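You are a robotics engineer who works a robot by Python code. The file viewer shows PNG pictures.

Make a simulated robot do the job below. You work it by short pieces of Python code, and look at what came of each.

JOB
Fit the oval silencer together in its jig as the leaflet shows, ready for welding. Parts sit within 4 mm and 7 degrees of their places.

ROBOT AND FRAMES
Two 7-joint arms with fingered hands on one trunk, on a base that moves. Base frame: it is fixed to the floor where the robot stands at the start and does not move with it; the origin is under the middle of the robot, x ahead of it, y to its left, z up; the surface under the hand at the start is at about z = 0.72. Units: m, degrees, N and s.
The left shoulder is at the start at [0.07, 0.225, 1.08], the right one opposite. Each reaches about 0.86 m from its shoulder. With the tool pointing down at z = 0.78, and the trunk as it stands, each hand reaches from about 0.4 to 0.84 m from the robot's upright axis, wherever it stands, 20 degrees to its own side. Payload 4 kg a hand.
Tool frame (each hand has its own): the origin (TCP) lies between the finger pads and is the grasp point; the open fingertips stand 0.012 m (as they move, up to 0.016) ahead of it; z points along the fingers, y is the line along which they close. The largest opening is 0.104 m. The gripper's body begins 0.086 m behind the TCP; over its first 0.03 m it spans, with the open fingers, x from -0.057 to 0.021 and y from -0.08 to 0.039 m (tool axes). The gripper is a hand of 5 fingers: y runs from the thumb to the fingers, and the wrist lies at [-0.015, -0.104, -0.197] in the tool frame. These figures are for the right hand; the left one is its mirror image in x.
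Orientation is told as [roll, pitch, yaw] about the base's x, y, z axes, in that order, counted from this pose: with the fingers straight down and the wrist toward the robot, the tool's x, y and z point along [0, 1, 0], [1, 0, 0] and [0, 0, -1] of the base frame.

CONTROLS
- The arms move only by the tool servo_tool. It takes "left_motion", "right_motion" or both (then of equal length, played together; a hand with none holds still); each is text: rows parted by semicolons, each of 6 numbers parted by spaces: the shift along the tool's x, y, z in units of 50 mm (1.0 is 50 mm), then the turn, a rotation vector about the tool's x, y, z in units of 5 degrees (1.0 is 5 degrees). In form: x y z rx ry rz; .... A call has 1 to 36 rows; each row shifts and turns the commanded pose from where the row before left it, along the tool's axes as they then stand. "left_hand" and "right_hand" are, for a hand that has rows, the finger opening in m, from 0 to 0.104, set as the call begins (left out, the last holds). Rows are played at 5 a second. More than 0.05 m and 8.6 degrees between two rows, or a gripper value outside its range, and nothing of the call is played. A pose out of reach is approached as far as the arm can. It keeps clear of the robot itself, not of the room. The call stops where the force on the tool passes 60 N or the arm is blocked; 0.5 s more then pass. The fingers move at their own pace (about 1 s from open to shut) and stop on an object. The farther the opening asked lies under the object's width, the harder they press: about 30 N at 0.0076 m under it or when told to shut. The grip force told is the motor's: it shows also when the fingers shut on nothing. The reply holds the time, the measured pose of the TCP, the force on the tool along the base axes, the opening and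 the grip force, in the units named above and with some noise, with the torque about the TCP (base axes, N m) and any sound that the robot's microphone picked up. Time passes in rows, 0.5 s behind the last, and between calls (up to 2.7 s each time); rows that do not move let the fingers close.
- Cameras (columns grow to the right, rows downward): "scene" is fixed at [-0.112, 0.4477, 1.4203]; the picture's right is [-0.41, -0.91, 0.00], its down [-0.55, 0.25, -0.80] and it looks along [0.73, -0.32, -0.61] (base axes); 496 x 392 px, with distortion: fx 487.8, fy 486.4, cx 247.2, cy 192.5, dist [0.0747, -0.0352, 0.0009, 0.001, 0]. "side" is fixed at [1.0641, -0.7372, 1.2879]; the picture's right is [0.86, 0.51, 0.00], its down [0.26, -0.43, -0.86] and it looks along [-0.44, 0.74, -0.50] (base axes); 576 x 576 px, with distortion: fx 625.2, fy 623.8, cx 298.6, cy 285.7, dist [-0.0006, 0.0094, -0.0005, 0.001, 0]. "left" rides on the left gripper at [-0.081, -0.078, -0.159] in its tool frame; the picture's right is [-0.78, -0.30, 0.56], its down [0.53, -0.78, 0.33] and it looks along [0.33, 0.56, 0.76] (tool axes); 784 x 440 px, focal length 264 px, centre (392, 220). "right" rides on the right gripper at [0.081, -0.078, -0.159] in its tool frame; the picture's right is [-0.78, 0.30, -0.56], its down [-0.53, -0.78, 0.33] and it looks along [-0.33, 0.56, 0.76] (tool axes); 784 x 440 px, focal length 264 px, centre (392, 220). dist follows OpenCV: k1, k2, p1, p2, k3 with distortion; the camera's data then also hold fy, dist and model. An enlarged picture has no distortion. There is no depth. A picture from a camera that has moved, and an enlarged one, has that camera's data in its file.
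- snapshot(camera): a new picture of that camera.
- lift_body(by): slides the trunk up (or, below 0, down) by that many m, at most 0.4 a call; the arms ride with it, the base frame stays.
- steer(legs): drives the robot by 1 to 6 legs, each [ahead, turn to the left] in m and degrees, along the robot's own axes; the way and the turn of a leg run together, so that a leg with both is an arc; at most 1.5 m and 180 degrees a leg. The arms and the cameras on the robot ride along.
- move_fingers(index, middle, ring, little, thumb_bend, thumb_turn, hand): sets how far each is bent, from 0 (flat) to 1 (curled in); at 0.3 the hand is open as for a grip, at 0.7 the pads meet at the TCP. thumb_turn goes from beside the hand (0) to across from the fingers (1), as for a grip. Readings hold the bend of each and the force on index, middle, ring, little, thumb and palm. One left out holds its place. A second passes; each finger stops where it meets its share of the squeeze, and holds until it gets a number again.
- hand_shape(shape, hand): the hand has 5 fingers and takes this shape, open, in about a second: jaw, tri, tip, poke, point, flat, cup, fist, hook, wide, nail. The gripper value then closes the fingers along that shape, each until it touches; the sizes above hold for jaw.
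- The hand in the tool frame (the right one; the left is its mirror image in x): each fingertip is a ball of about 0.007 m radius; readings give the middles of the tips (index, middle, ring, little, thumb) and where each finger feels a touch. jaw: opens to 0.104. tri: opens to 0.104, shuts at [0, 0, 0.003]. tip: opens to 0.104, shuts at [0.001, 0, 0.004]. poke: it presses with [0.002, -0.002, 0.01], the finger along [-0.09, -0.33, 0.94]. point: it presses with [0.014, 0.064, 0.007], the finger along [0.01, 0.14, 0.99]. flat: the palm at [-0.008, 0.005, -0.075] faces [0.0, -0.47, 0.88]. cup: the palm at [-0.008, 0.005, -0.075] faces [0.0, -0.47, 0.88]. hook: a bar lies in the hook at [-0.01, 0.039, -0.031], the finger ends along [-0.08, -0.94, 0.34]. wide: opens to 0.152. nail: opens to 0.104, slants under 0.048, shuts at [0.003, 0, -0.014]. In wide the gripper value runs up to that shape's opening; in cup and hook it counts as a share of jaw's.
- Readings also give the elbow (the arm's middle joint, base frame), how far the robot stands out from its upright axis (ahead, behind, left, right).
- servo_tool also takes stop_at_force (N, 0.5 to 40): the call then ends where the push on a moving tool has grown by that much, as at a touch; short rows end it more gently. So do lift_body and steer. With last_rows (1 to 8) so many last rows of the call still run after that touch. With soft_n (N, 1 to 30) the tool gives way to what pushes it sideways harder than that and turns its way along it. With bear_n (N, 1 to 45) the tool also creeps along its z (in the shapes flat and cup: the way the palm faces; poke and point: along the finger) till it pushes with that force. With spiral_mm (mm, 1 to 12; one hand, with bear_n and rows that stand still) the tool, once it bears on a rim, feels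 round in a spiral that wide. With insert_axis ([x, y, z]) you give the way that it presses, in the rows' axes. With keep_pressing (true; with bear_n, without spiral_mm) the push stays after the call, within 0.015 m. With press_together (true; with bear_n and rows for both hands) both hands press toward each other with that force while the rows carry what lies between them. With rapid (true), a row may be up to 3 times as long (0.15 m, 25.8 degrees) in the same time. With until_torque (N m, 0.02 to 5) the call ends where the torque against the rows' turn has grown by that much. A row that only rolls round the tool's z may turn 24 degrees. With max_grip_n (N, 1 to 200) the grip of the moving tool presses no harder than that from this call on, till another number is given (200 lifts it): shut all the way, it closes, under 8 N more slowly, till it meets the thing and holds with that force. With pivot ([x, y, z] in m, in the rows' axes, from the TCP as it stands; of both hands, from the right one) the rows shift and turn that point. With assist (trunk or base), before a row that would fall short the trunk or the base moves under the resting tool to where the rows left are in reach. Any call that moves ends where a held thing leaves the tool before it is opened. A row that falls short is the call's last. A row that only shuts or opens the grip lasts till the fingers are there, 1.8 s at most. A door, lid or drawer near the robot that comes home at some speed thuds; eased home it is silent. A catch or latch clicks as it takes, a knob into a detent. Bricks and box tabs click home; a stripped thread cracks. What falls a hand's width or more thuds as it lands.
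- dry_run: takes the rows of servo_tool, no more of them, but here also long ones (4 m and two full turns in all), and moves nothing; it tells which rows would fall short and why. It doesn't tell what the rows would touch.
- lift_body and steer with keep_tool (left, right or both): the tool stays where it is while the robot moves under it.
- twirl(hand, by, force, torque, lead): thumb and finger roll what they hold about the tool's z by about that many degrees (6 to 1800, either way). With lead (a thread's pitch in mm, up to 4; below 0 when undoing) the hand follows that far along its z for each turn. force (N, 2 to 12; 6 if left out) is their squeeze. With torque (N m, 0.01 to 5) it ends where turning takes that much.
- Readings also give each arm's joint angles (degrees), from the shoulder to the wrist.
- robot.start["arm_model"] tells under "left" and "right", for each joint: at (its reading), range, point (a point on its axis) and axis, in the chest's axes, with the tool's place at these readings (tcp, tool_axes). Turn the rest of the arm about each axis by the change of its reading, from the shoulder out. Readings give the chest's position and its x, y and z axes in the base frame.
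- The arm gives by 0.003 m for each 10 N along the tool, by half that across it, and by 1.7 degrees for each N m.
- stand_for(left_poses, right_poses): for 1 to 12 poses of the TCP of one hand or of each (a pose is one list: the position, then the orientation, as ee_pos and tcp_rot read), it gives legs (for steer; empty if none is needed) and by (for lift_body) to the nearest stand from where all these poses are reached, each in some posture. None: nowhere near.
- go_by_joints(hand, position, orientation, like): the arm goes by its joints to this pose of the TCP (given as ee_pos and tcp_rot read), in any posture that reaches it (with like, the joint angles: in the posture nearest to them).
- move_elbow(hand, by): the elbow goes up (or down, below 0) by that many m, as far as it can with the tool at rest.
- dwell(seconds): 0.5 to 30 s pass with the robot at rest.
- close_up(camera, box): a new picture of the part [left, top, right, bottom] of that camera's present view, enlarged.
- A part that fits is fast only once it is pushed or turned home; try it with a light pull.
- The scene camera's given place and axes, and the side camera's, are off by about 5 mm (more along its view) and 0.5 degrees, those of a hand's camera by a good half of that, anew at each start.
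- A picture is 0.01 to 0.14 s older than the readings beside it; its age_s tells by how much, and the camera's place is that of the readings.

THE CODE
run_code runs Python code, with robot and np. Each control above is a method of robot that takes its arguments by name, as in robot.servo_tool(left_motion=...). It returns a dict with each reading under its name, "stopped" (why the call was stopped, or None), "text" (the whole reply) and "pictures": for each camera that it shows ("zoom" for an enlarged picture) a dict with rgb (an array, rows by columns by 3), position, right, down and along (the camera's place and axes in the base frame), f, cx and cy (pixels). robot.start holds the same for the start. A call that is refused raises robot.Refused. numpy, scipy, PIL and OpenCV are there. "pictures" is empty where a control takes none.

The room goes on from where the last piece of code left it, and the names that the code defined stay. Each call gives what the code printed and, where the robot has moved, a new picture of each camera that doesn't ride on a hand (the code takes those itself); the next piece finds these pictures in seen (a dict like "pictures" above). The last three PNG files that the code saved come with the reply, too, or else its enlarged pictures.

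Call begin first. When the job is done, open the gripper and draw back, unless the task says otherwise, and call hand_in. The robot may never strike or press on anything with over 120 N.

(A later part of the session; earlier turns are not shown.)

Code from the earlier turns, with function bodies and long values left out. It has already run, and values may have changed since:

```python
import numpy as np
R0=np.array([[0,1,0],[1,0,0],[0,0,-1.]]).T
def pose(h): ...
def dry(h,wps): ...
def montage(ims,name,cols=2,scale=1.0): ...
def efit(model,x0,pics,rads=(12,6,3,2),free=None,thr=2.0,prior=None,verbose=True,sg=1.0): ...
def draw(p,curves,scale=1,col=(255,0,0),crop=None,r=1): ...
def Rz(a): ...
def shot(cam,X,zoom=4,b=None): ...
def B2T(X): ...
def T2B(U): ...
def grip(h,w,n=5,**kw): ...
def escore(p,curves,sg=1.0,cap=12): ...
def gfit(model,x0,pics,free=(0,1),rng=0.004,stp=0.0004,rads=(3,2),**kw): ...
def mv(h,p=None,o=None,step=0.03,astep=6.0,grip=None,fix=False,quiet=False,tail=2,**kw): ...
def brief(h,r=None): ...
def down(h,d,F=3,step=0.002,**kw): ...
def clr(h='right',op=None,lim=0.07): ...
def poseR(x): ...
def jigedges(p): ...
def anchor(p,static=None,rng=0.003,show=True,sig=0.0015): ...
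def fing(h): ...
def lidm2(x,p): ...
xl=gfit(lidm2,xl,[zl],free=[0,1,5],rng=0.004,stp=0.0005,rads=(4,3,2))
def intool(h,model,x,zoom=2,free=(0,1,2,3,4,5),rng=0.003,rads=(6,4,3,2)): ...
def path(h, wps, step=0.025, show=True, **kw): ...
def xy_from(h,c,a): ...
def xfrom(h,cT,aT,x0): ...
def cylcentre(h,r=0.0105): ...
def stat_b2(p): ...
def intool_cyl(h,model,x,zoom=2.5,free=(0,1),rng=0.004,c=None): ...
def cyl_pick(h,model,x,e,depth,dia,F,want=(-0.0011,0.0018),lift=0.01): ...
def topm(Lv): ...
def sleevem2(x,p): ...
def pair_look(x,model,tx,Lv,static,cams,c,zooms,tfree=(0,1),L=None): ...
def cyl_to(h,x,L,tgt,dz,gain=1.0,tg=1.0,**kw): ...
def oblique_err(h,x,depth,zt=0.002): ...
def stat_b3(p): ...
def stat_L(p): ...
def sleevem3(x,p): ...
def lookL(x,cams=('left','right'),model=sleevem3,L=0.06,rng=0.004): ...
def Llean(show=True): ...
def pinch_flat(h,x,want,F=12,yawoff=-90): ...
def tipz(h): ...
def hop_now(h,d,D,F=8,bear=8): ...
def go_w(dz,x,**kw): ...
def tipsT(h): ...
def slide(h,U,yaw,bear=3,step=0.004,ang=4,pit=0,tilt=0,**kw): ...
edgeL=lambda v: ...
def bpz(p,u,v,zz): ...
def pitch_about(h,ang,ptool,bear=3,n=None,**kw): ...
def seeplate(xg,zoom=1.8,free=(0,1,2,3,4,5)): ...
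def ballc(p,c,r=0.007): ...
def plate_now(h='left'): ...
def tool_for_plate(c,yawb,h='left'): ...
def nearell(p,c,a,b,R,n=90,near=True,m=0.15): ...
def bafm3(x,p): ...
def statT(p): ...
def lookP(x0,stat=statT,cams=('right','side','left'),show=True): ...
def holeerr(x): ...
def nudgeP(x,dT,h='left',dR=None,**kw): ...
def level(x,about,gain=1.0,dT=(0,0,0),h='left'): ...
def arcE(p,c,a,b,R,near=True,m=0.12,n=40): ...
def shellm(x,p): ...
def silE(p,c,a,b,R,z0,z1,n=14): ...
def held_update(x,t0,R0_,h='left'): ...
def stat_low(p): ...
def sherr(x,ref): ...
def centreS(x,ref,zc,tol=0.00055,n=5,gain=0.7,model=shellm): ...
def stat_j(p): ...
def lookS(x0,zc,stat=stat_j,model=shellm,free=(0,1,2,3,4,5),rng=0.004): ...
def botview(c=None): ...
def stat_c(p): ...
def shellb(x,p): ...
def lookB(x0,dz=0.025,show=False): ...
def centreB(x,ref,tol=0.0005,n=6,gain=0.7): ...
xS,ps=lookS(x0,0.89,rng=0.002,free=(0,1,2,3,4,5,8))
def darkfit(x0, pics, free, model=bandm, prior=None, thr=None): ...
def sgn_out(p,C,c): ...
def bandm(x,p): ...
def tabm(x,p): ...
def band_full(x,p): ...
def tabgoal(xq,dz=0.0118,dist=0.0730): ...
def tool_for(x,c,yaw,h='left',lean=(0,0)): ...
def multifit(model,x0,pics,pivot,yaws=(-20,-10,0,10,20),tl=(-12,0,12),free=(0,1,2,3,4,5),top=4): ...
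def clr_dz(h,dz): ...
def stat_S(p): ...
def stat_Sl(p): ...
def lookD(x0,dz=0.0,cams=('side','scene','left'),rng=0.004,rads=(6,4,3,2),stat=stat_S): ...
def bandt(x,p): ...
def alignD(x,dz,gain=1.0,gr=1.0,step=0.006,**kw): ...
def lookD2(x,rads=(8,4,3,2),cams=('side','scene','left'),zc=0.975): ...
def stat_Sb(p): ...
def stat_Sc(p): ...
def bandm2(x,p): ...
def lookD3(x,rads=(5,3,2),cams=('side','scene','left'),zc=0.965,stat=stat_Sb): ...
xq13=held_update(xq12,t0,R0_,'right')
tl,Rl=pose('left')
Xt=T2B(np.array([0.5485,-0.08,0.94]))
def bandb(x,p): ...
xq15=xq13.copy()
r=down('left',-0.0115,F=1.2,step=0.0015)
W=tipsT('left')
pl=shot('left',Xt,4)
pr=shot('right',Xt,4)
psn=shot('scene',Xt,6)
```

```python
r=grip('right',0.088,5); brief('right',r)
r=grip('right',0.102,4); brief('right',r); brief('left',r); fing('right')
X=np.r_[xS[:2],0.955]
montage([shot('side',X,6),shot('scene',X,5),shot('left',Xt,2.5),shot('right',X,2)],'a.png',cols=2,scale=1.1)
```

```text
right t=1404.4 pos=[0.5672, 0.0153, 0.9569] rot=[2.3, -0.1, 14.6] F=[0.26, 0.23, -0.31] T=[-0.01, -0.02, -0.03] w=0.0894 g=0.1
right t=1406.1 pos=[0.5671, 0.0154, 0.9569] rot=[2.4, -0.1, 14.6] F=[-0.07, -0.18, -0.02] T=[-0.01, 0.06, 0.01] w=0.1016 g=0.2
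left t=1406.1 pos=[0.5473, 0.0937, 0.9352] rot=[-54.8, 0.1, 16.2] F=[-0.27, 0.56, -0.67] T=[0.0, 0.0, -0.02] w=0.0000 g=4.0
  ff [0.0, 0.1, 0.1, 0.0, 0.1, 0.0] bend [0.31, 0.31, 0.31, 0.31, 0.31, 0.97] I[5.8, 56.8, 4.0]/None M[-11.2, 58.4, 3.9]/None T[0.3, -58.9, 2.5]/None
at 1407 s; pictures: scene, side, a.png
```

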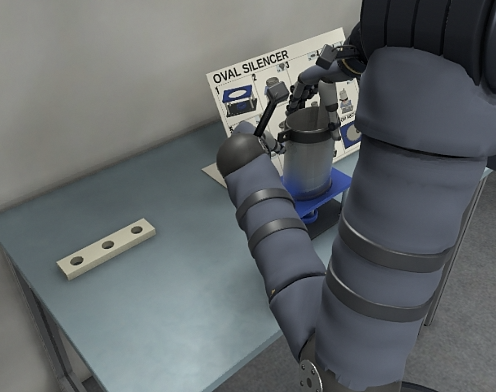

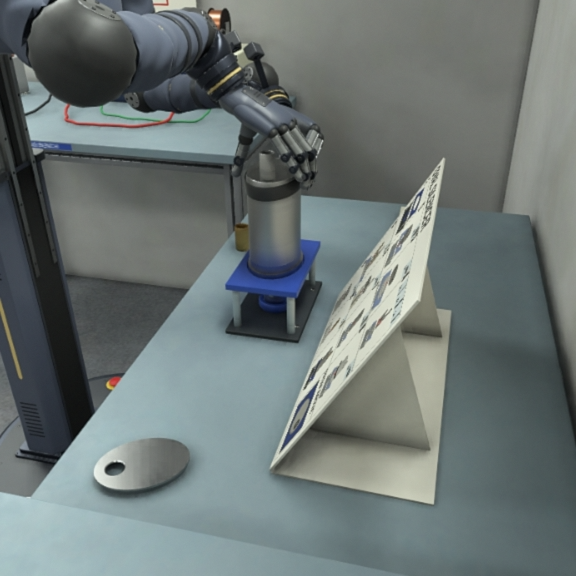

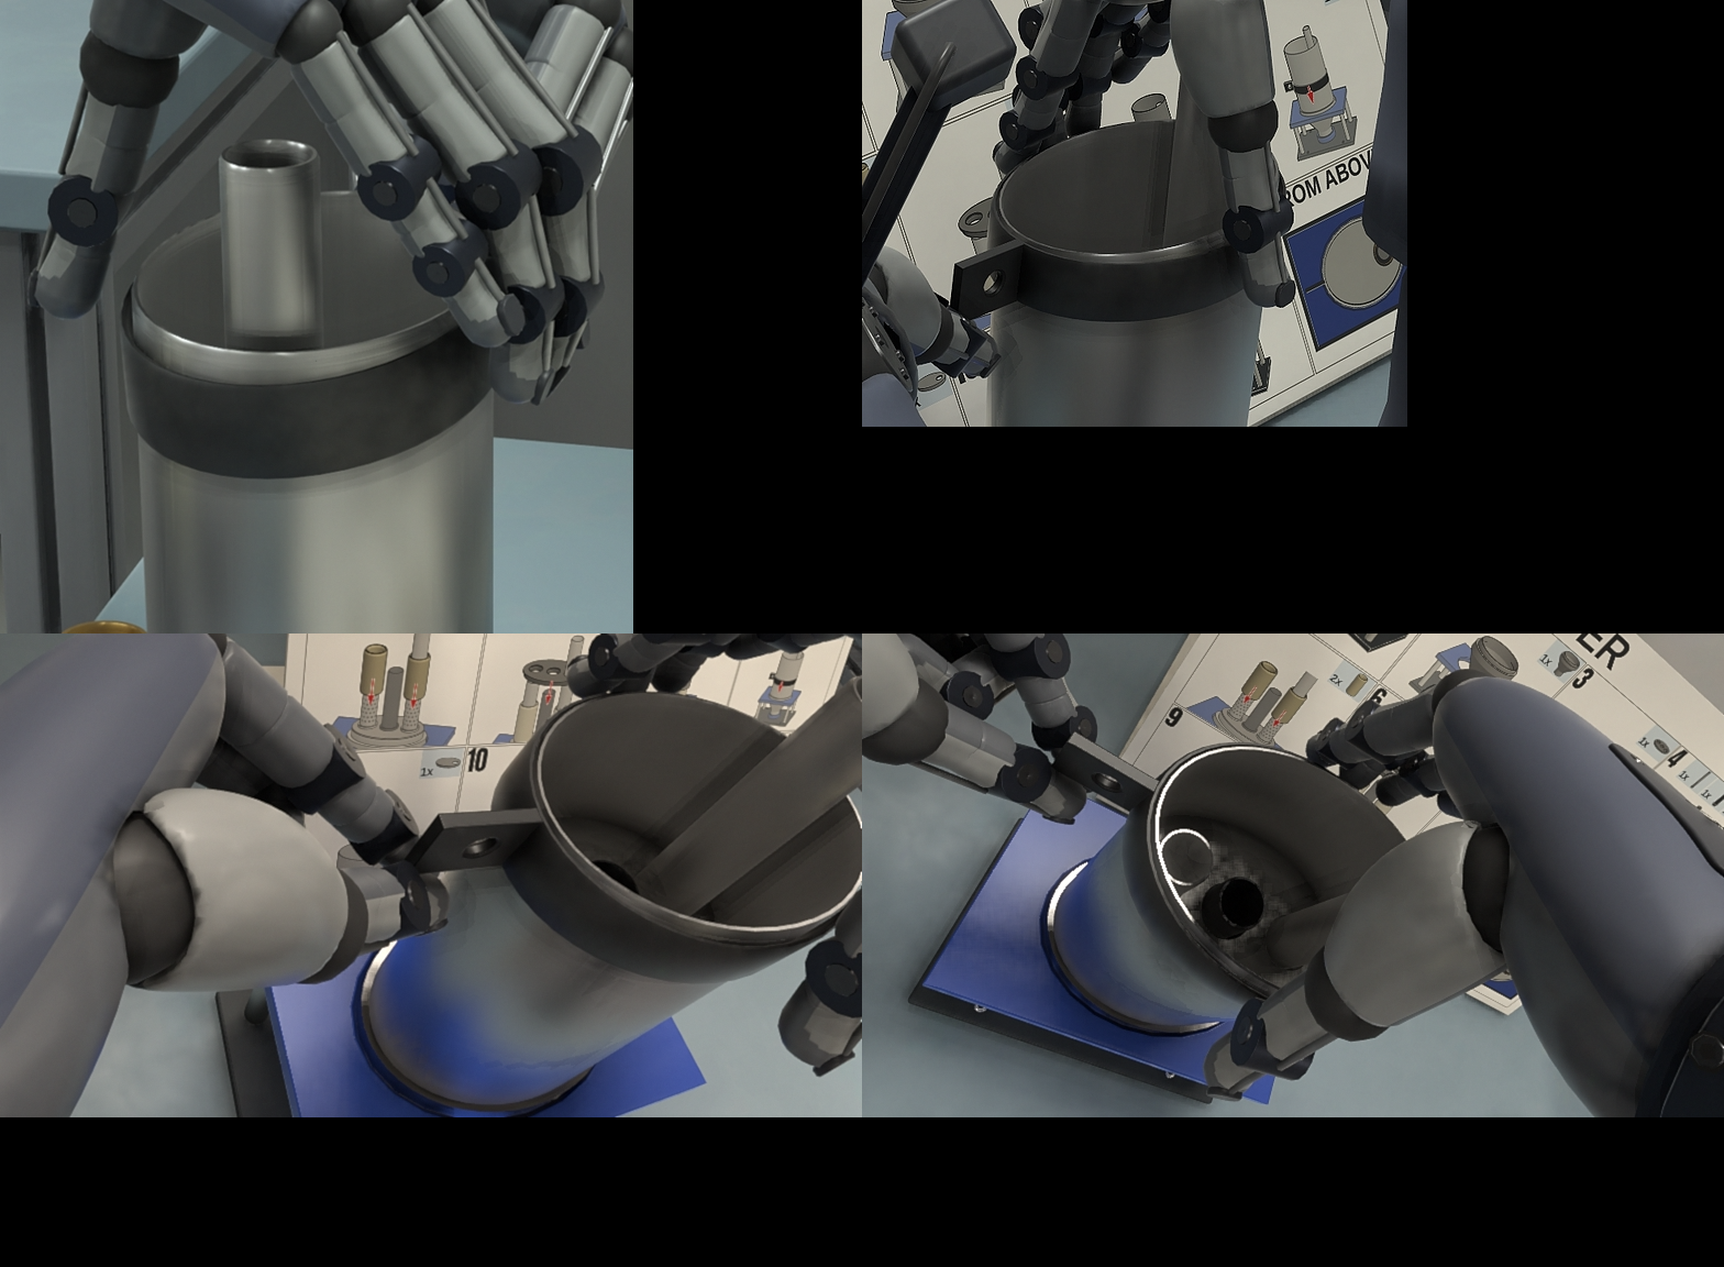

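```python
tl,Rl=pose('left')
print(dry('left',[(tl+[0,0,-0.112],Rl)]))
r=down('left',0.05,F=3,step=0.003); clr('left')
X=np.r_[xS[:2],0.90]; Xt=T2B(np.array([0.5485,-0.08,0.89]))
montage([shot('side',X,4),shot('scene',X,4),shot('left',Xt,2.5),shot('right',X,2)],'a.png',cols=2,scale=1.1)
```

```text
every row is in reach
left fingertips at the last pose, as now bent (base frame): [[0.553, 0.091, 0.822], [0.53, 0.141, 0.848], [0.523, 0.154, 0.839], [0.52, 0.165, 0.833], [0.543, 0.09, 0.821]]
left t=1413.2 pos=[0.5476, 0.0937, 0.8856] rot=[-54.8, 0.1, 16.2] F=[-0.6, -0.9, 0.2] T=[0.01, 0.02, -0.01] w=0.0000 g=4.1
  T [ 0.5503 -0.0763  0.8856] elbow [0.16 0.21 0.99] q [-8, 17, -20, 108, 49, -40, 25] {'jig': (0.056, 1), 'cone': (0.047, 1), 'shellJ': (0.01, 0), 'other': (0.065, 15)}
at 1414 s; pictures: scene, side, a.png
```

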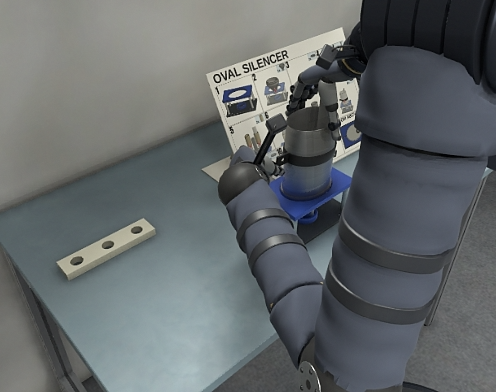

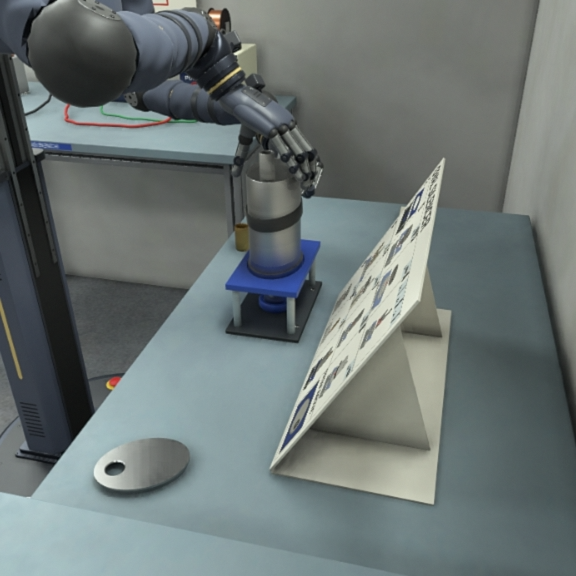

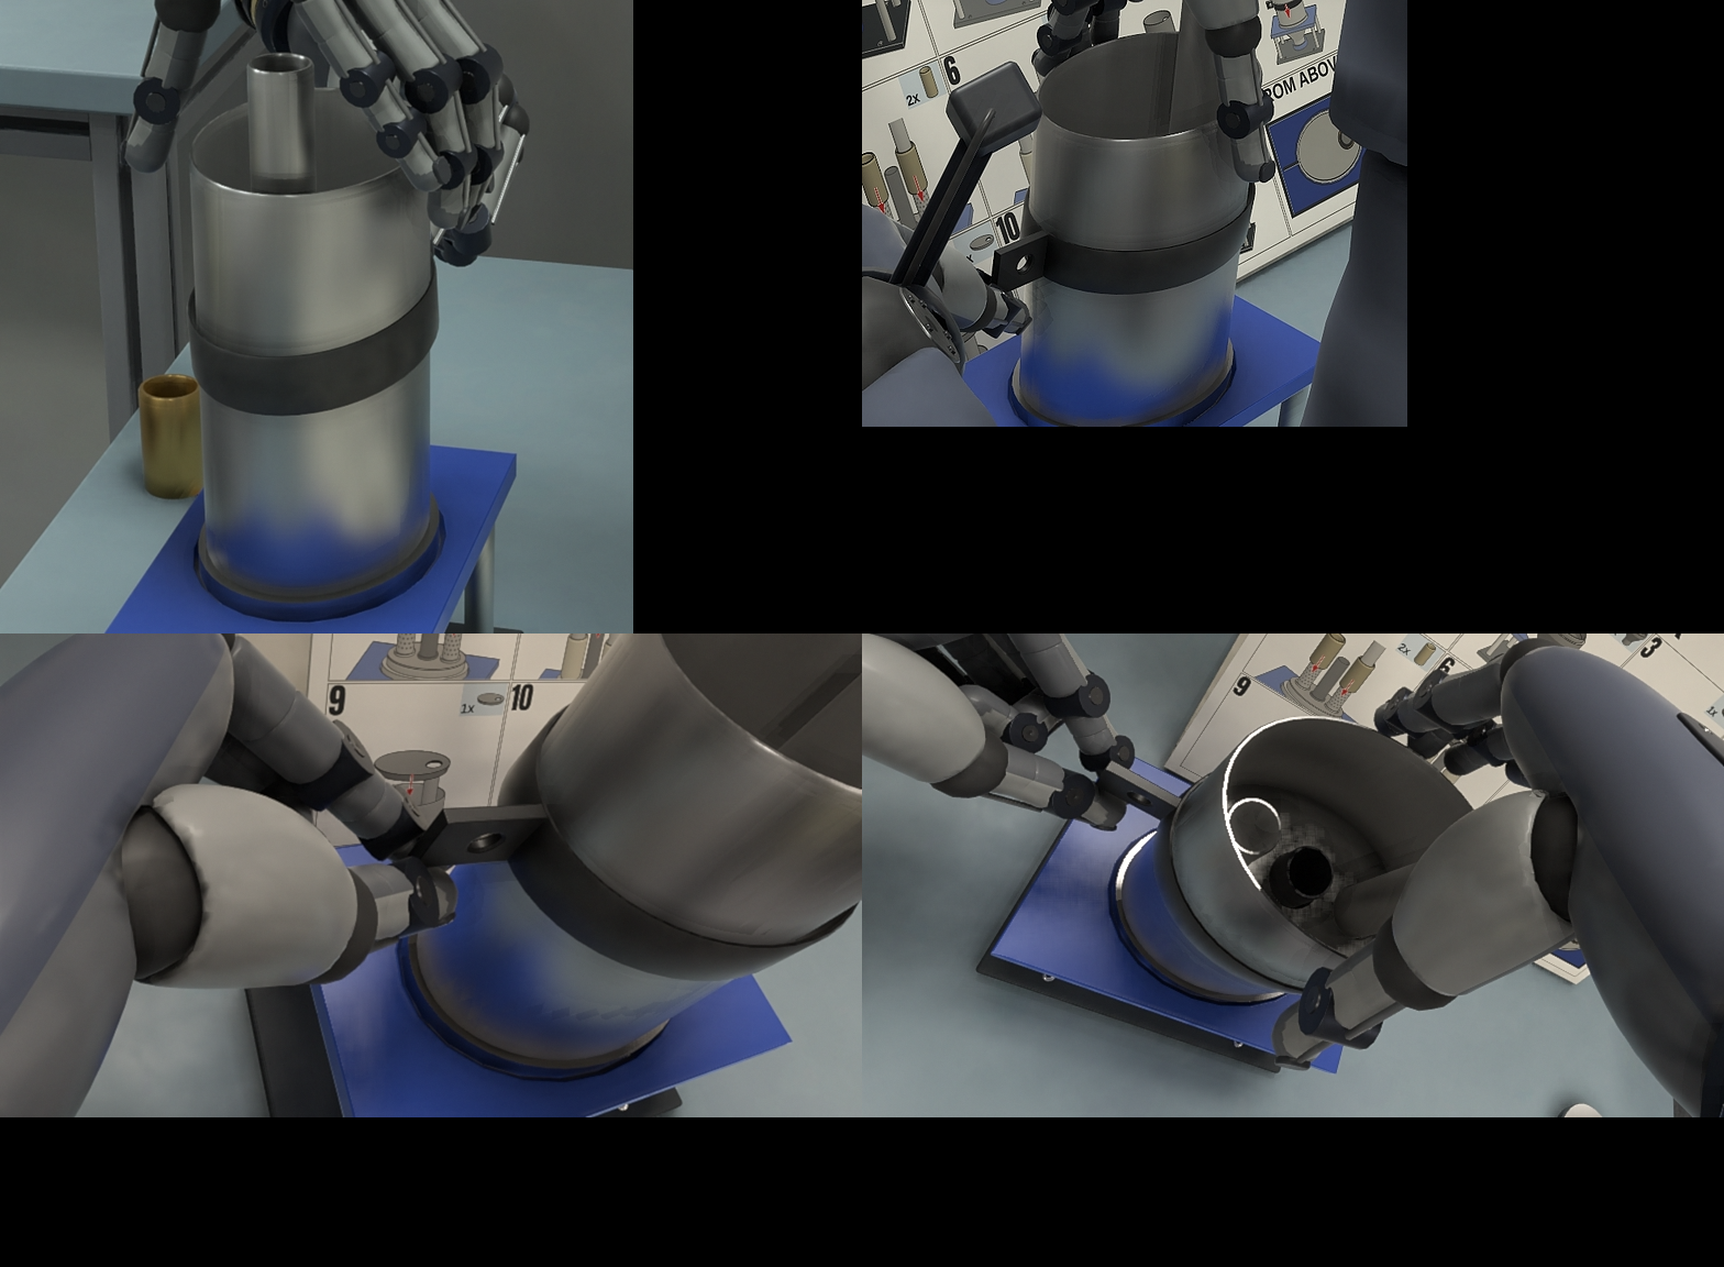

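```python
r=down('left',0.052,F=3,step=0.003)
r=down('left',pose('left')[0][2]-0.8235,F=2,step=0.0015); clr('left')
X=np.r_[xS[:2],0.84]; Xt=T2B(np.array([0.5485,-0.08,0.83]))
montage([shot('side',X,5),shot('scene',X,5),shot('left',Xt,2.5),shot('right',Xt,3)],'a.png',cols=2,scale=1.1)
```

```text
left t=1420.3 pos=[0.5487, 0.0929, 0.8329] rot=[-54.8, 0.1, 16.2] F=[-0.5, 0.8, -0.4] T=[-0.03, 0.01, 0.01] w=0.0000 g=3.0
left t=1422.0 pos=[0.5481, 0.0936, 0.8235] rot=[-54.8, 0.1, 16.3] F=[-0.5, -0.2, 0.2] T=[-0.02, 0.03, 0.01] w=0.0000 g=3.3
  T [ 0.5507 -0.0765  0.8235] elbow [0.17 0.22 0.98] q [-7, 18, -24, 96, 60, -30, 13] {'jig': (-0.004, 1), 'cone': (0.007, 0), 'shellJ': (0.01, 0)}
at 1422 s; pictures: scene, side, a.png
```

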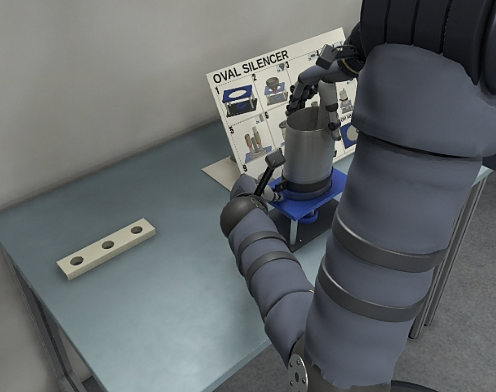

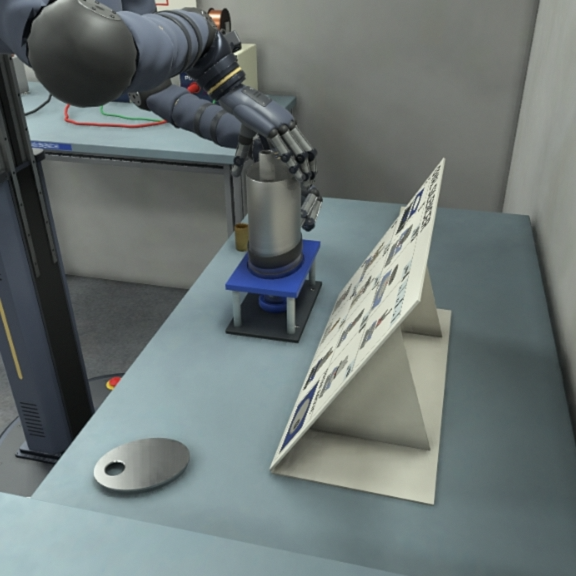

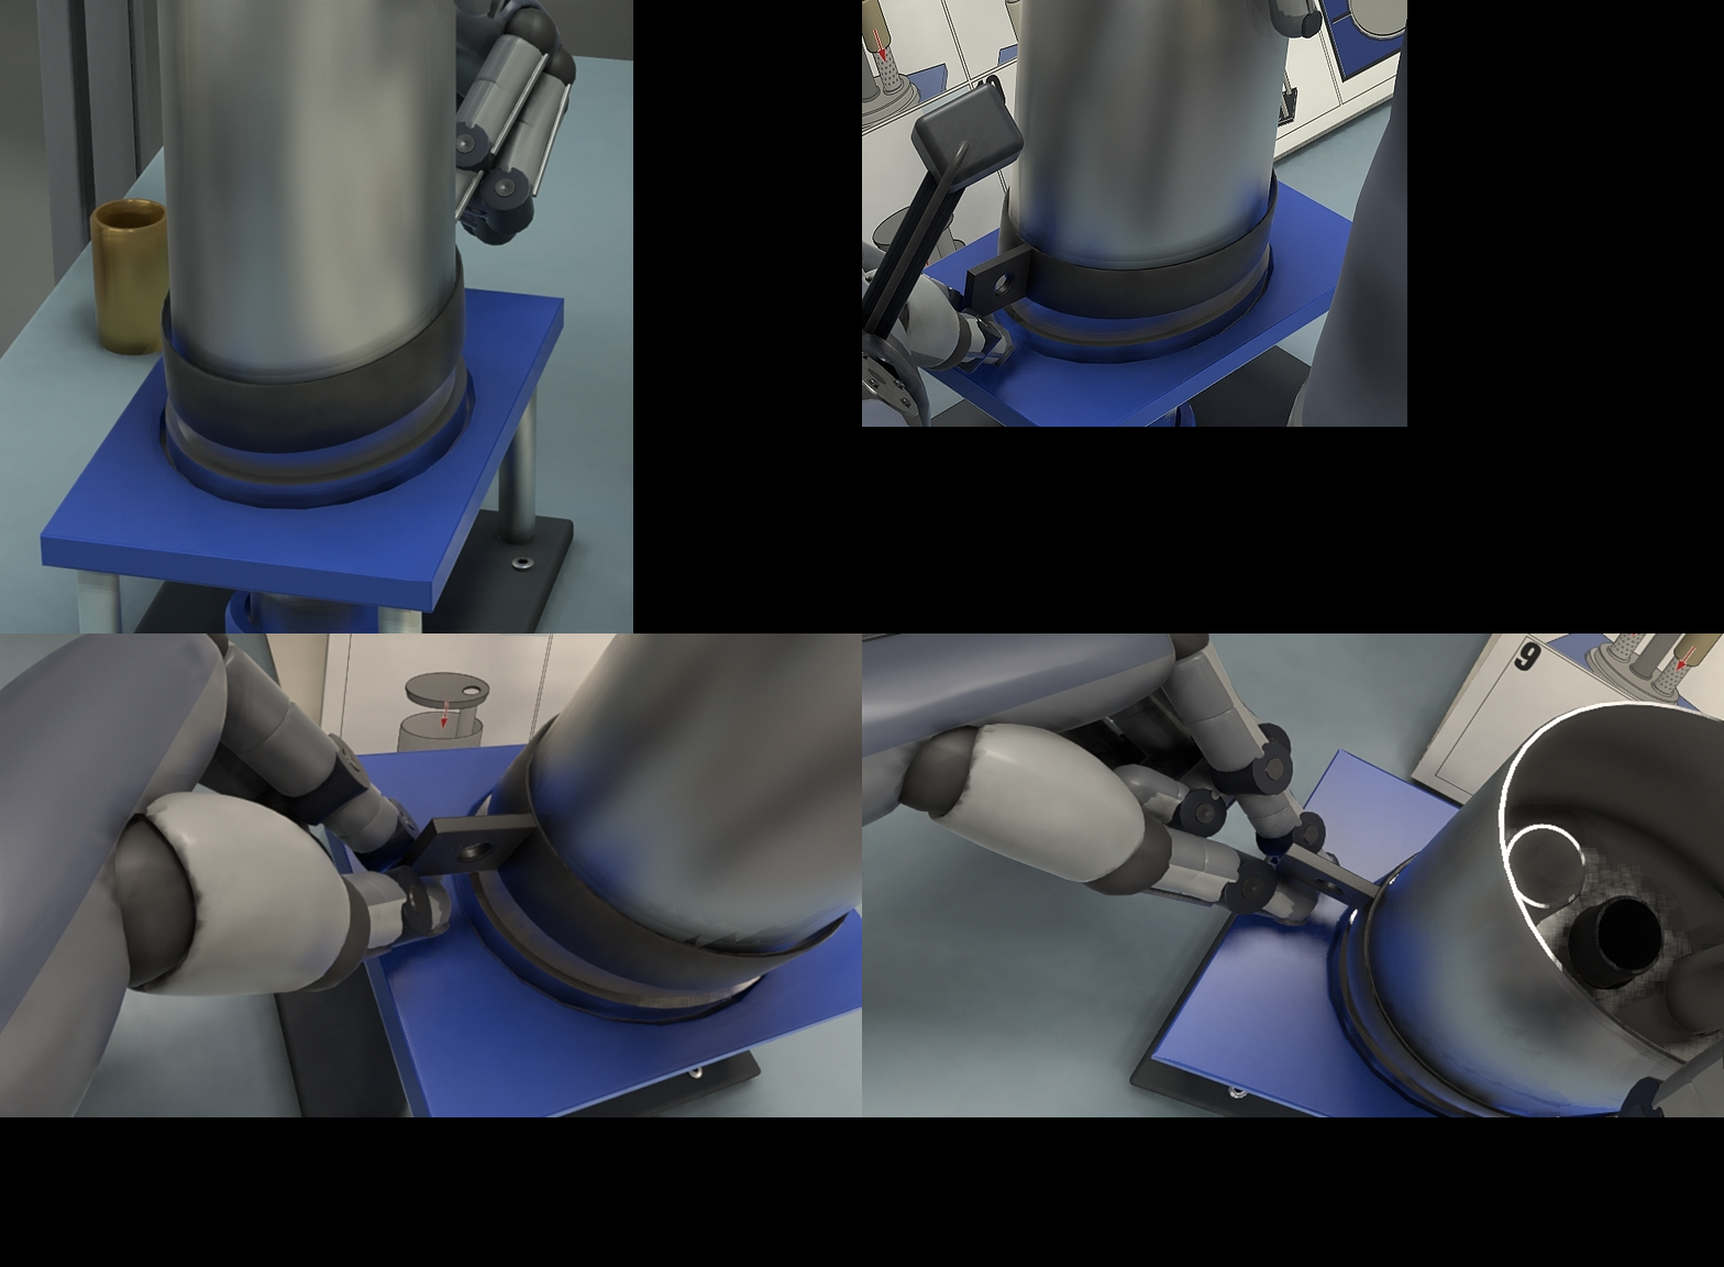

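```python
tl,Rl=pose('left')
r=mv('left',tl+T2B(np.array([0,0.010,-0.001])),Rl,step=0.001,stop_at_force=3)
r=mv('left',tl+T2B(np.array([0,0.024,-0.003])),Rl,step=0.001,stop_at_force=3)
print([l for l in r['text'].split('\n') if 'sound' in l.lower() or 'heard' in l.lower()])
montage([shot('side',X,5),shot('scene',X,5),shot('left',Xt,2.5),shot('right',Xt,3)],'a.png',cols=2,scale=1.1)
```

```text
left t=1425.2 pos=[0.5443, 0.1027, 0.8217] rot=[-54.8, 0.1, 16.2] F=[-0.07, 0.23, 0.37] T=[-0.02, 0.0, 0.0] w=0.0000 g=3.1
left t=1428.8 pos=[0.5405, 0.1159, 0.8211] rot=[-54.8, 0.1, 16.2] F=[-0.26, -0.08, 0.49] T=[0.0, -0.03, 0.01] w=0.0000 g=4.2
[]
at 1430 s; pictures: scene, side, a.png
```

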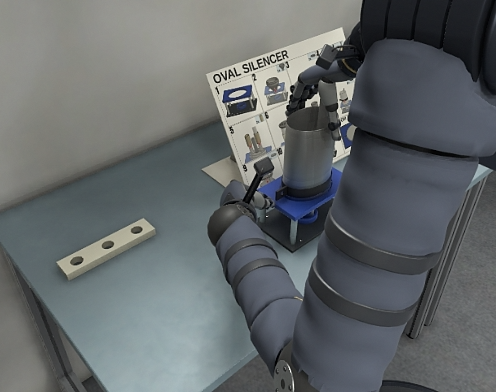

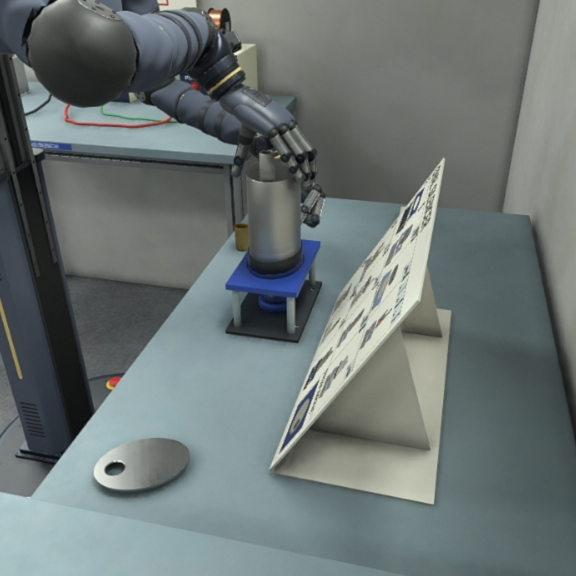

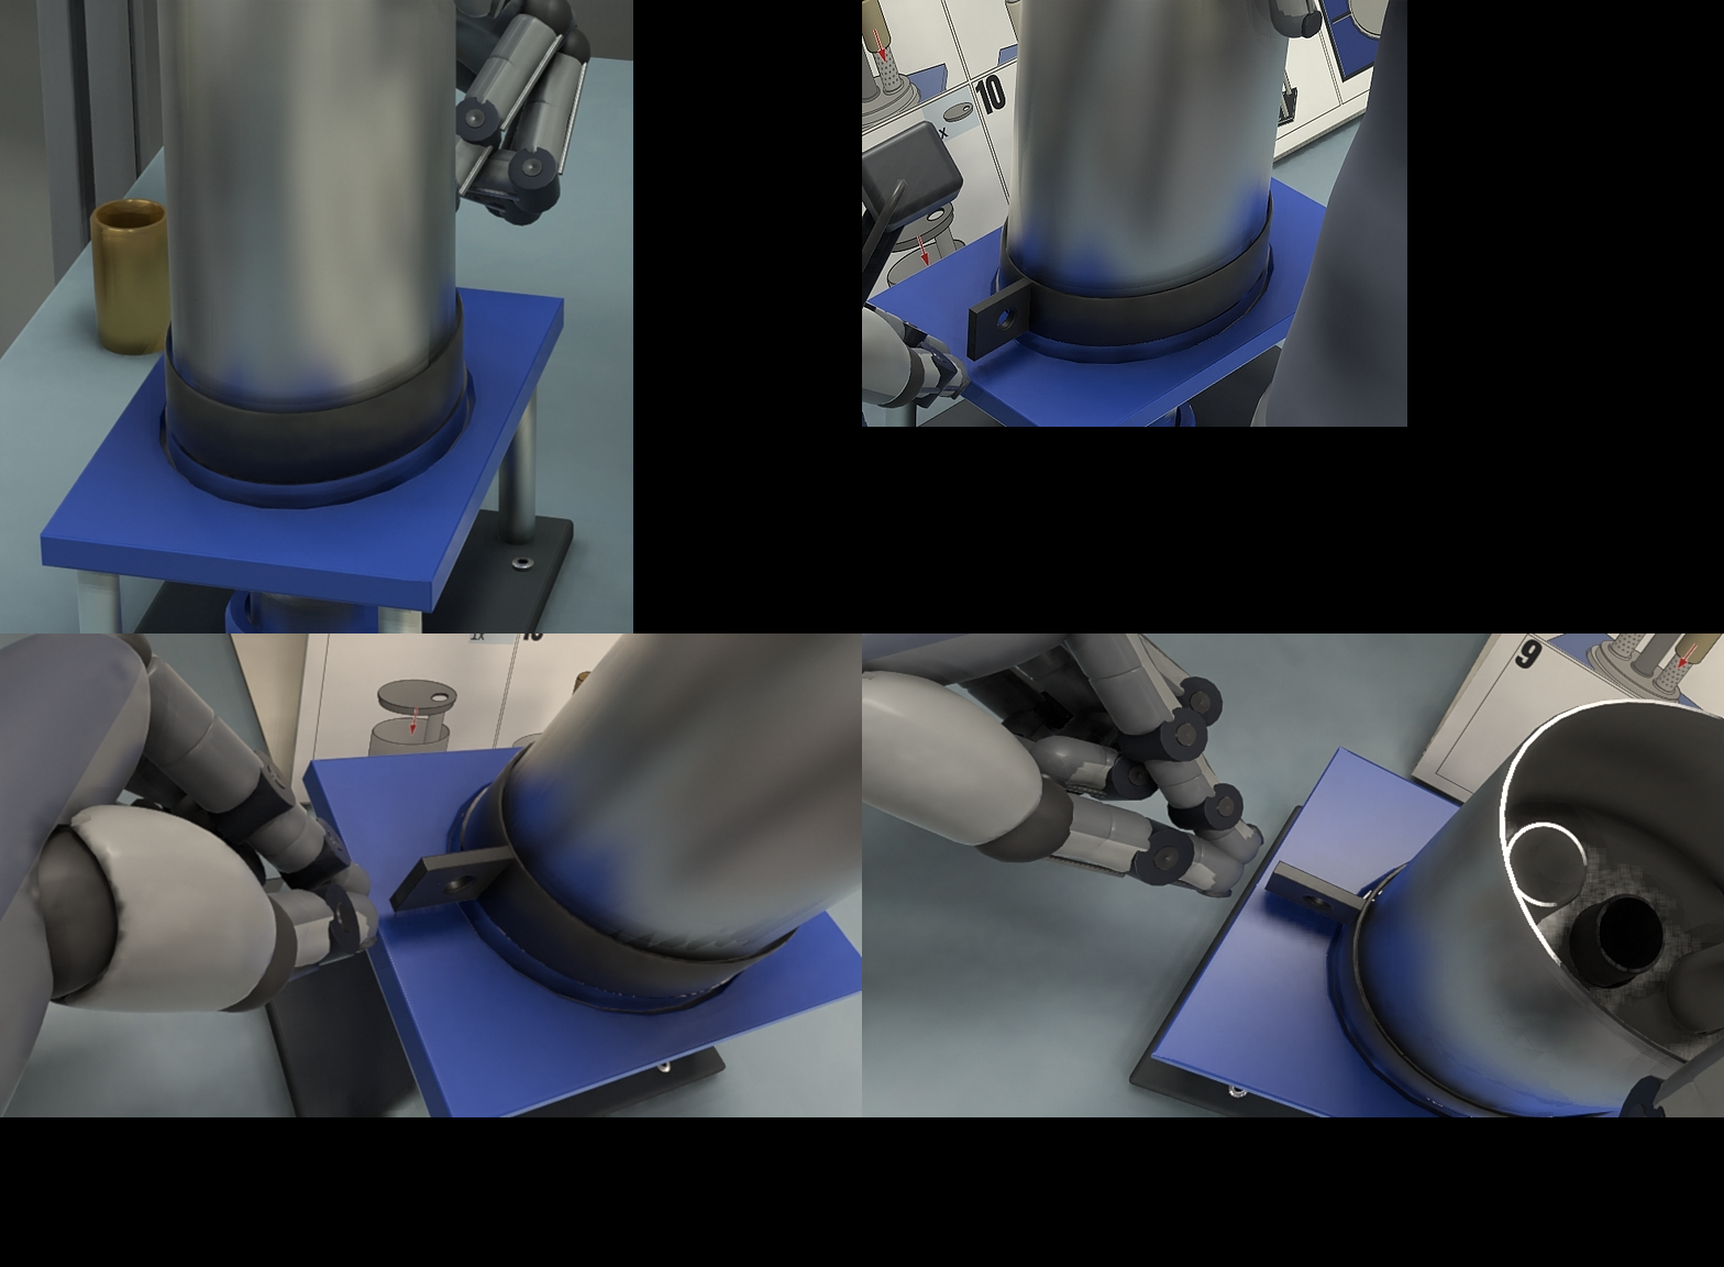

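```python
xD=xq15.copy(); xD[2]=0.837
def bandc(x,p):
    R=poseR(x); c=x[:3]; a,b,H,w,L,ht=x[6:12]; n=R[:,2]
    return [arcE(p,c,a+w,b+w,R,True),arcE(p,c-n*H,a+w,b+w,R,True)]+tabm(x,p)
pp=[anchor(shot('left',Xt,3),jigedges),anchor(shot('right',Xt,4),jigedges),anchor(shot('scene',X,6),jigedges)]
for p in pp:
    best=max((escore(p,tabm(np.r_[xD[:5],y,xD[6:]],p),1.0),y) for y in np.arange(100,113,0.25)); print(p['cam'],best)
xD2=efit(bandc,xD,pp,free=(0,1,2,5),rads=(6,4,3)); print(xD2[:6])
montage([draw(p,bandc(xD2,p),r=0.8) for p in pp],'a.png',cols=2,scale=1.2)
tl,Rl=pose('left')
r=path('left',[([0.55,0.0,0.86],Rl),([0.55,0.02,0.95],Rl)],step=0.015)
r=down('right',-0.09,F=3,step=0.006); clr('right')
```

```text
pic 0 inl 43/125 med 0.08;
   anchor left [1.41 0.28 0.88]
 pic 0 inl 31/100 med 0.33;
   anchor right [ 0.47 -2.13  0.1 ]
 pic 0 inl 36/150 med 0.14;
   anchor scene [-2.05  1.26  2.2 ]
left (np.float64(23.125249975891364), np.float64(107.5))
right (np.float64(30.99622927230805), np.float64(107.25))
scene (np.float64(23.34570982327264), np.float64(106.0))
 pic 0 inl 38/118 med 0.83; pic 1 inl 38/118 med 0.59; pic 2 inl 27/118 med 1.29;
[  0.5689   0.0148   0.8373   0.       0.     107.3915]
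  T [ 0.5493 -0.0005  0.8594] elbow [0.16 0.28 1.01] q [-9, 29, -19, 103, 70, -33, 13] {}
  T [0.5505 0.0206 0.9501] elbow [0.16 0.3  1.03] q [-10, 34, -11, 118, 65, -42, 29] {}
right t=1443.3 pos=[0.5652, 0.0149, 1.0463] rot=[2.3, -0.1, 14.6] F=[0.4, -0.4, -0.5] T=[-0.01, -0.01, -0.01] w=0.1016 g=0.1
  T [ 0.5432 -0.1567  1.0463] elbow [ 0.47 -0.48  1.23] q [74, 32, -88, 133, 39, -100, 99] {'tubeL': (0.054, 1)}
at 1443 s; pictures: scene, side, a.png
```

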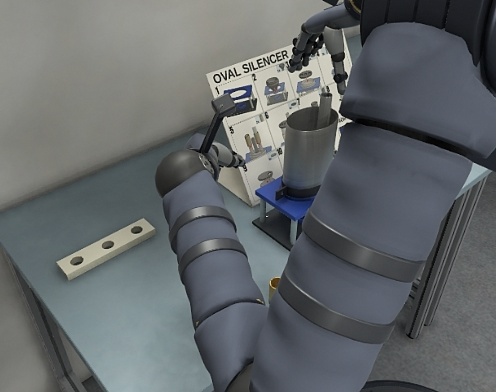

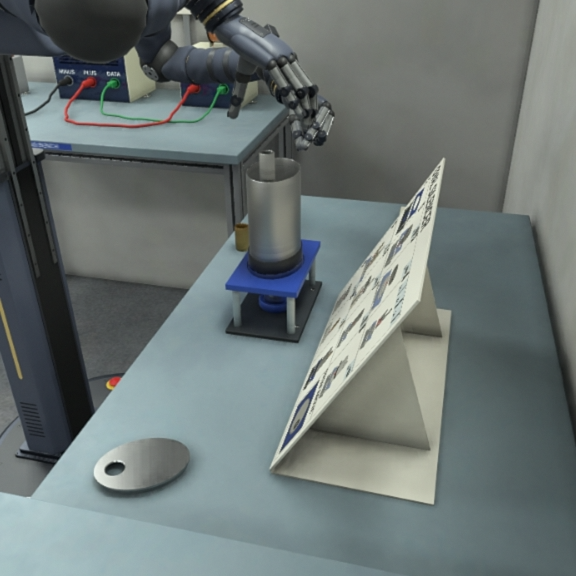

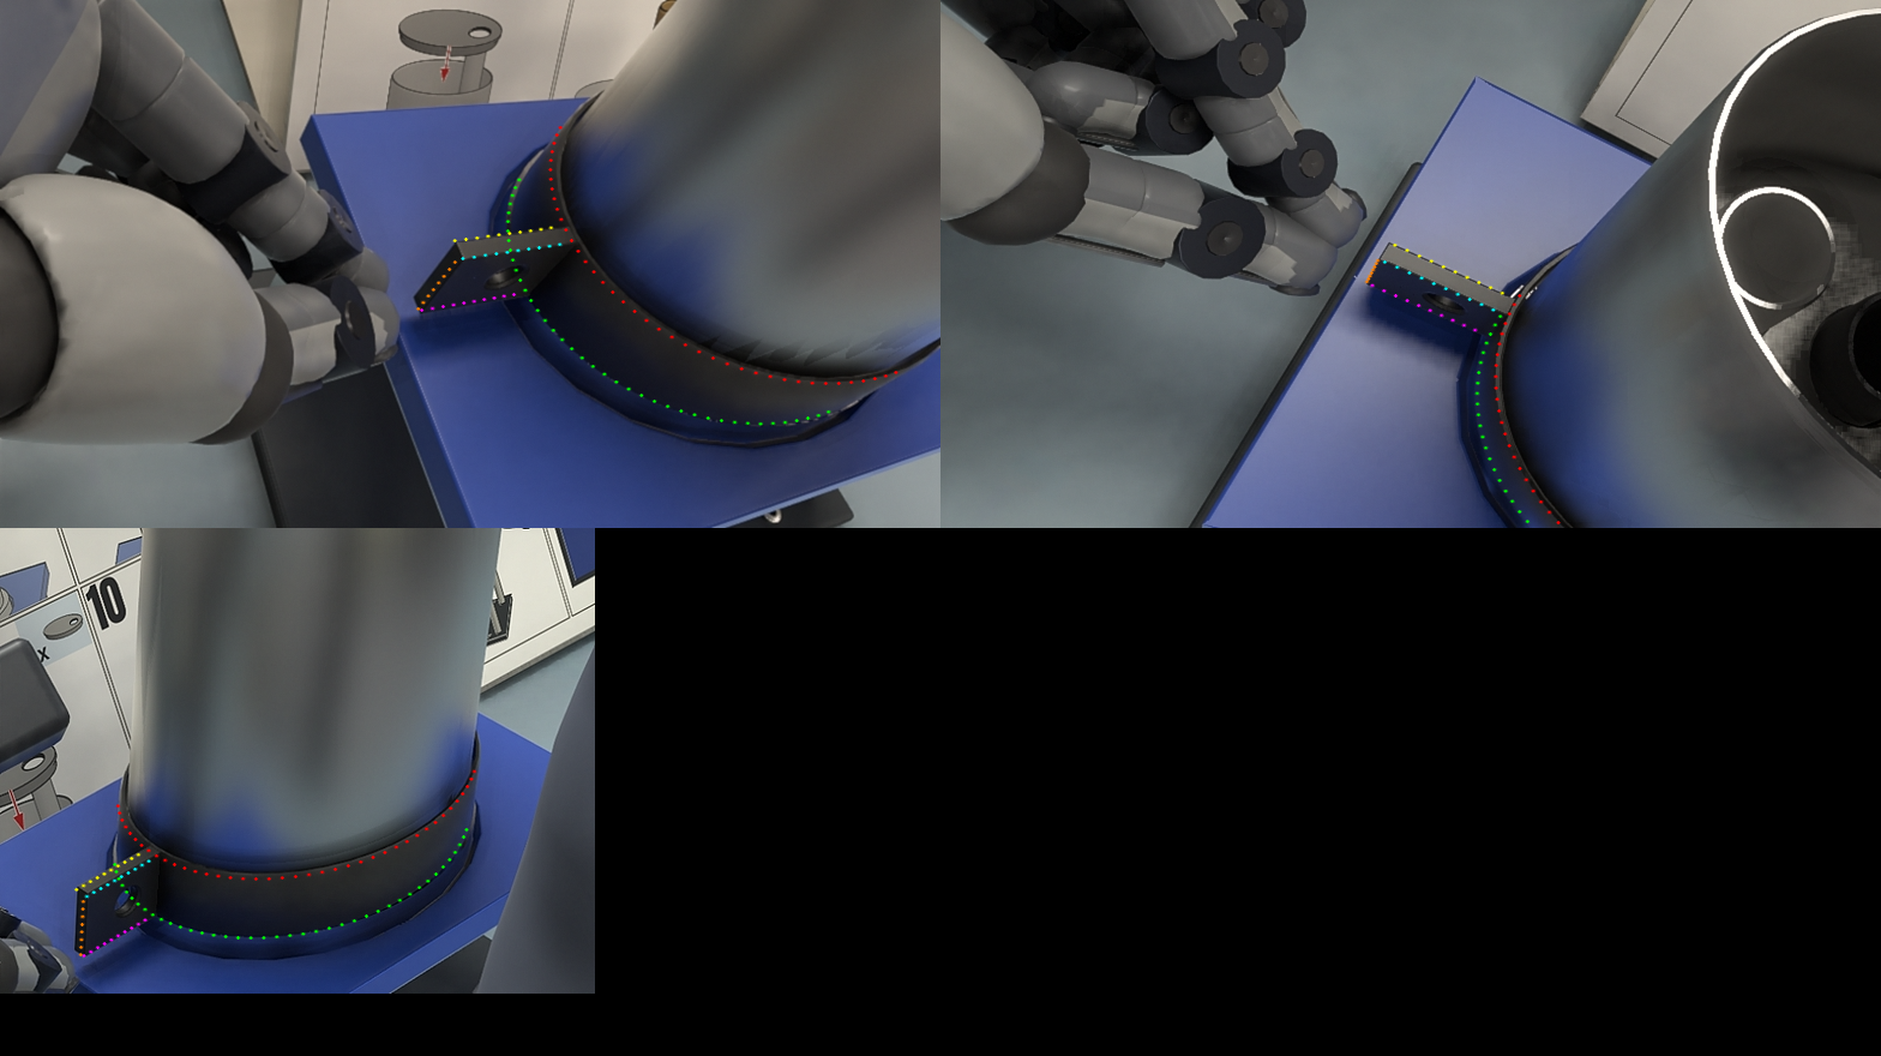

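```python
xDone=xD2.copy()
print(xl)
r=path('right',[([0.56,-0.26,1.05],-10,0,0),([0.52,-0.42,1.0],-35,0,0),([0.486,-0.546,0.90],-61,0,0),([0.486,-0.546,0.80],-61,0,0)],step=0.025)
pz=shot('right',xl[:3],2.0); psd=shot('side',xl[:3],5)
montage([draw(pz,lidm2(xl,pz)),draw(psd,lidm2(xl,psd))],'a.png',cols=2,scale=1.3)
```

```text
[ 0.6283 -0.3737  0.7325  0.      0.     46.2632  0.056   0.04   -0.032   0.0117]
  T [ 0.5602 -0.2601  1.0507] elbow [ 0.41 -0.56  1.24] q [75, 50, -86, 136, 40, -95, 94] {'tubeL': (0.068, 4)}
  T [ 0.5188 -0.4196  1.0025] elbow [ 0.28 -0.64  1.26] q [65, 77, -89, 140, 32, -88, 104] {}
  T [ 0.4851 -0.5454  0.8988] elbow [ 0.24 -0.65  1.26] q [52, 84, -94, 124, 24, -77, 125] {}
  T [ 0.4869 -0.5451  0.7995] elbow [ 0.28 -0.63  1.22] q [47, 72, -102, 108, 17, -69, 134] {'table': (0.065, 0)}
at 1453 s; pictures: scene, side
```

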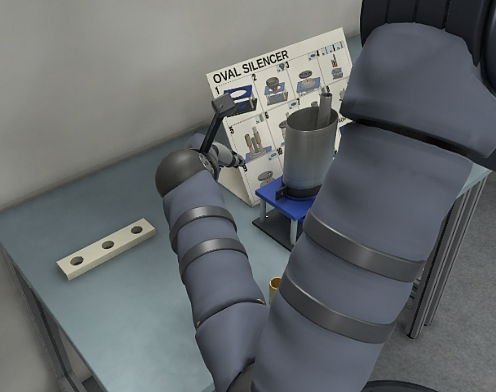

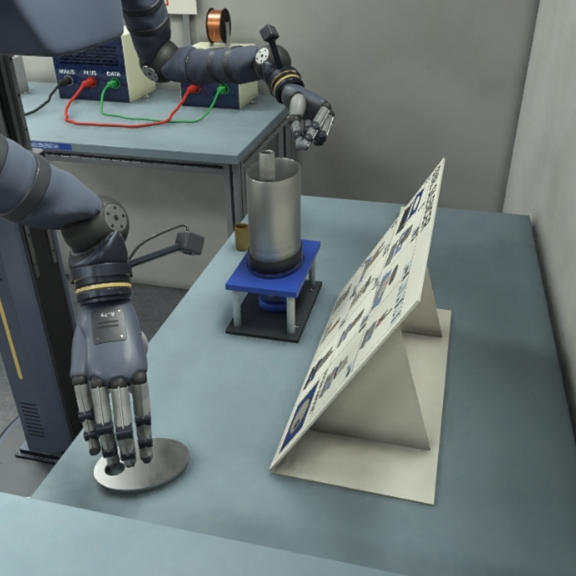

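```python
xl1=gfit(lidm2,xl,[pz],free=(0,1,5,8,9),rng=0.005,stp=0.0005,rads=(5,3,2)); print(xl1,B2T(xl1[:3]))
montage([draw(pz,lidm2(xl1,pz)),draw(psd,lidm2(xl1,psd))],'a.png',cols=2,scale=1.2)
```

```text
pic 0 inl 65/122 med 0.37;
[ 0.6275 -0.3744  0.7325  0.      0.     46.4523  0.056   0.04   -0.0303  0.0114] [ 0.4849 -0.5466  0.7325]
at 1453 s; pictures: a.png
```

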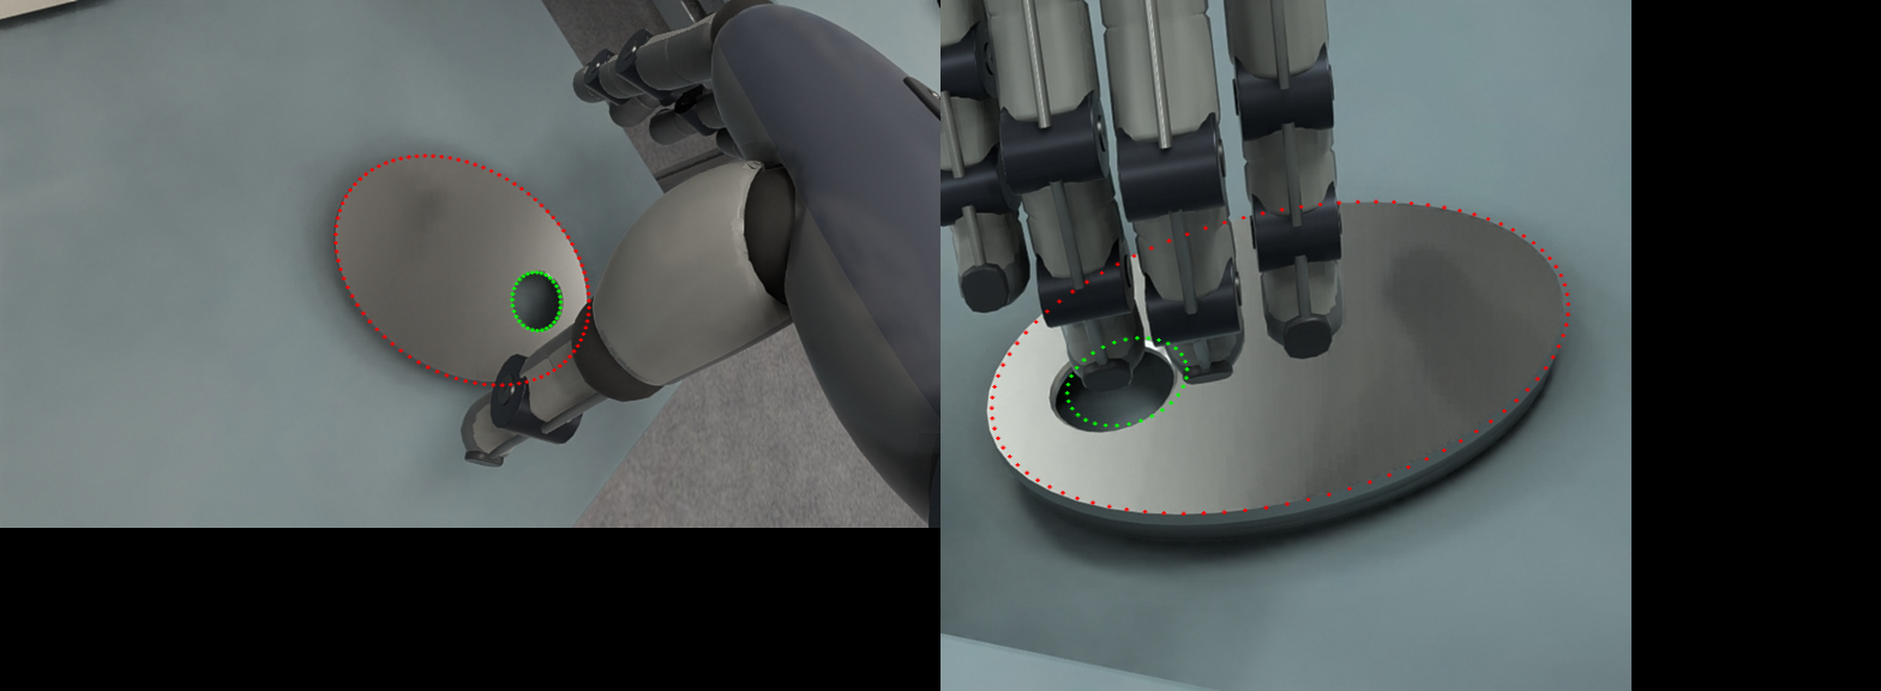

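```python
xl1[8]=-0.0318; xl1[9]=0.0116
r=grip('right',0.095,4,max_grip_n=16)
Rg=Rz(xl1[5]-90)@R0
tg=xl1[:3]+Rg[:,0]*0.002; tg[2]=0.752
r=mv('right',tg,Rg,step=0.008,fix=True); fing('right'); tipsT('right')
xl2,e,z=intool('right',lidm2,xl1,zoom=2.0,free=(0,1,5),rng=0.003)
psd=shot('side',xl[:3],5)
montage([draw(z,lidm2(xl2,z)),psd],'a.png',cols=2,scale=1.2)
```

```text
right t=1459.5 pos=[0.6304, -0.3721, 0.752] rot=[0.0, 0.1, -43.5] F=[0.32, 0.53, -0.56] T=[0.0, -0.01, -0.01] w=0.0948 g=0.1
  ff [0.0, 0.1, 0.0, 0.0, 0.0, 0.0] bend [0.33, 0.34, 0.34, 0.36, 0.33, 0.98] I[6.5, 55.2, 4.4]/None M[-10.6, 54.6, 4.7]/None T[0.2, -55.5, 3.3]/None
   tip heights [27.  26.7 31.8 49.5 28.3]
 pic 0 inl 54/122 med 0.15;
  in tool [-5.24  0.02 19.5 ] axis [-0.    -0.002 -1.   ] long [ 1.     0.001 -0.   ]
at 1461 s; pictures: scene, side, a.png
```

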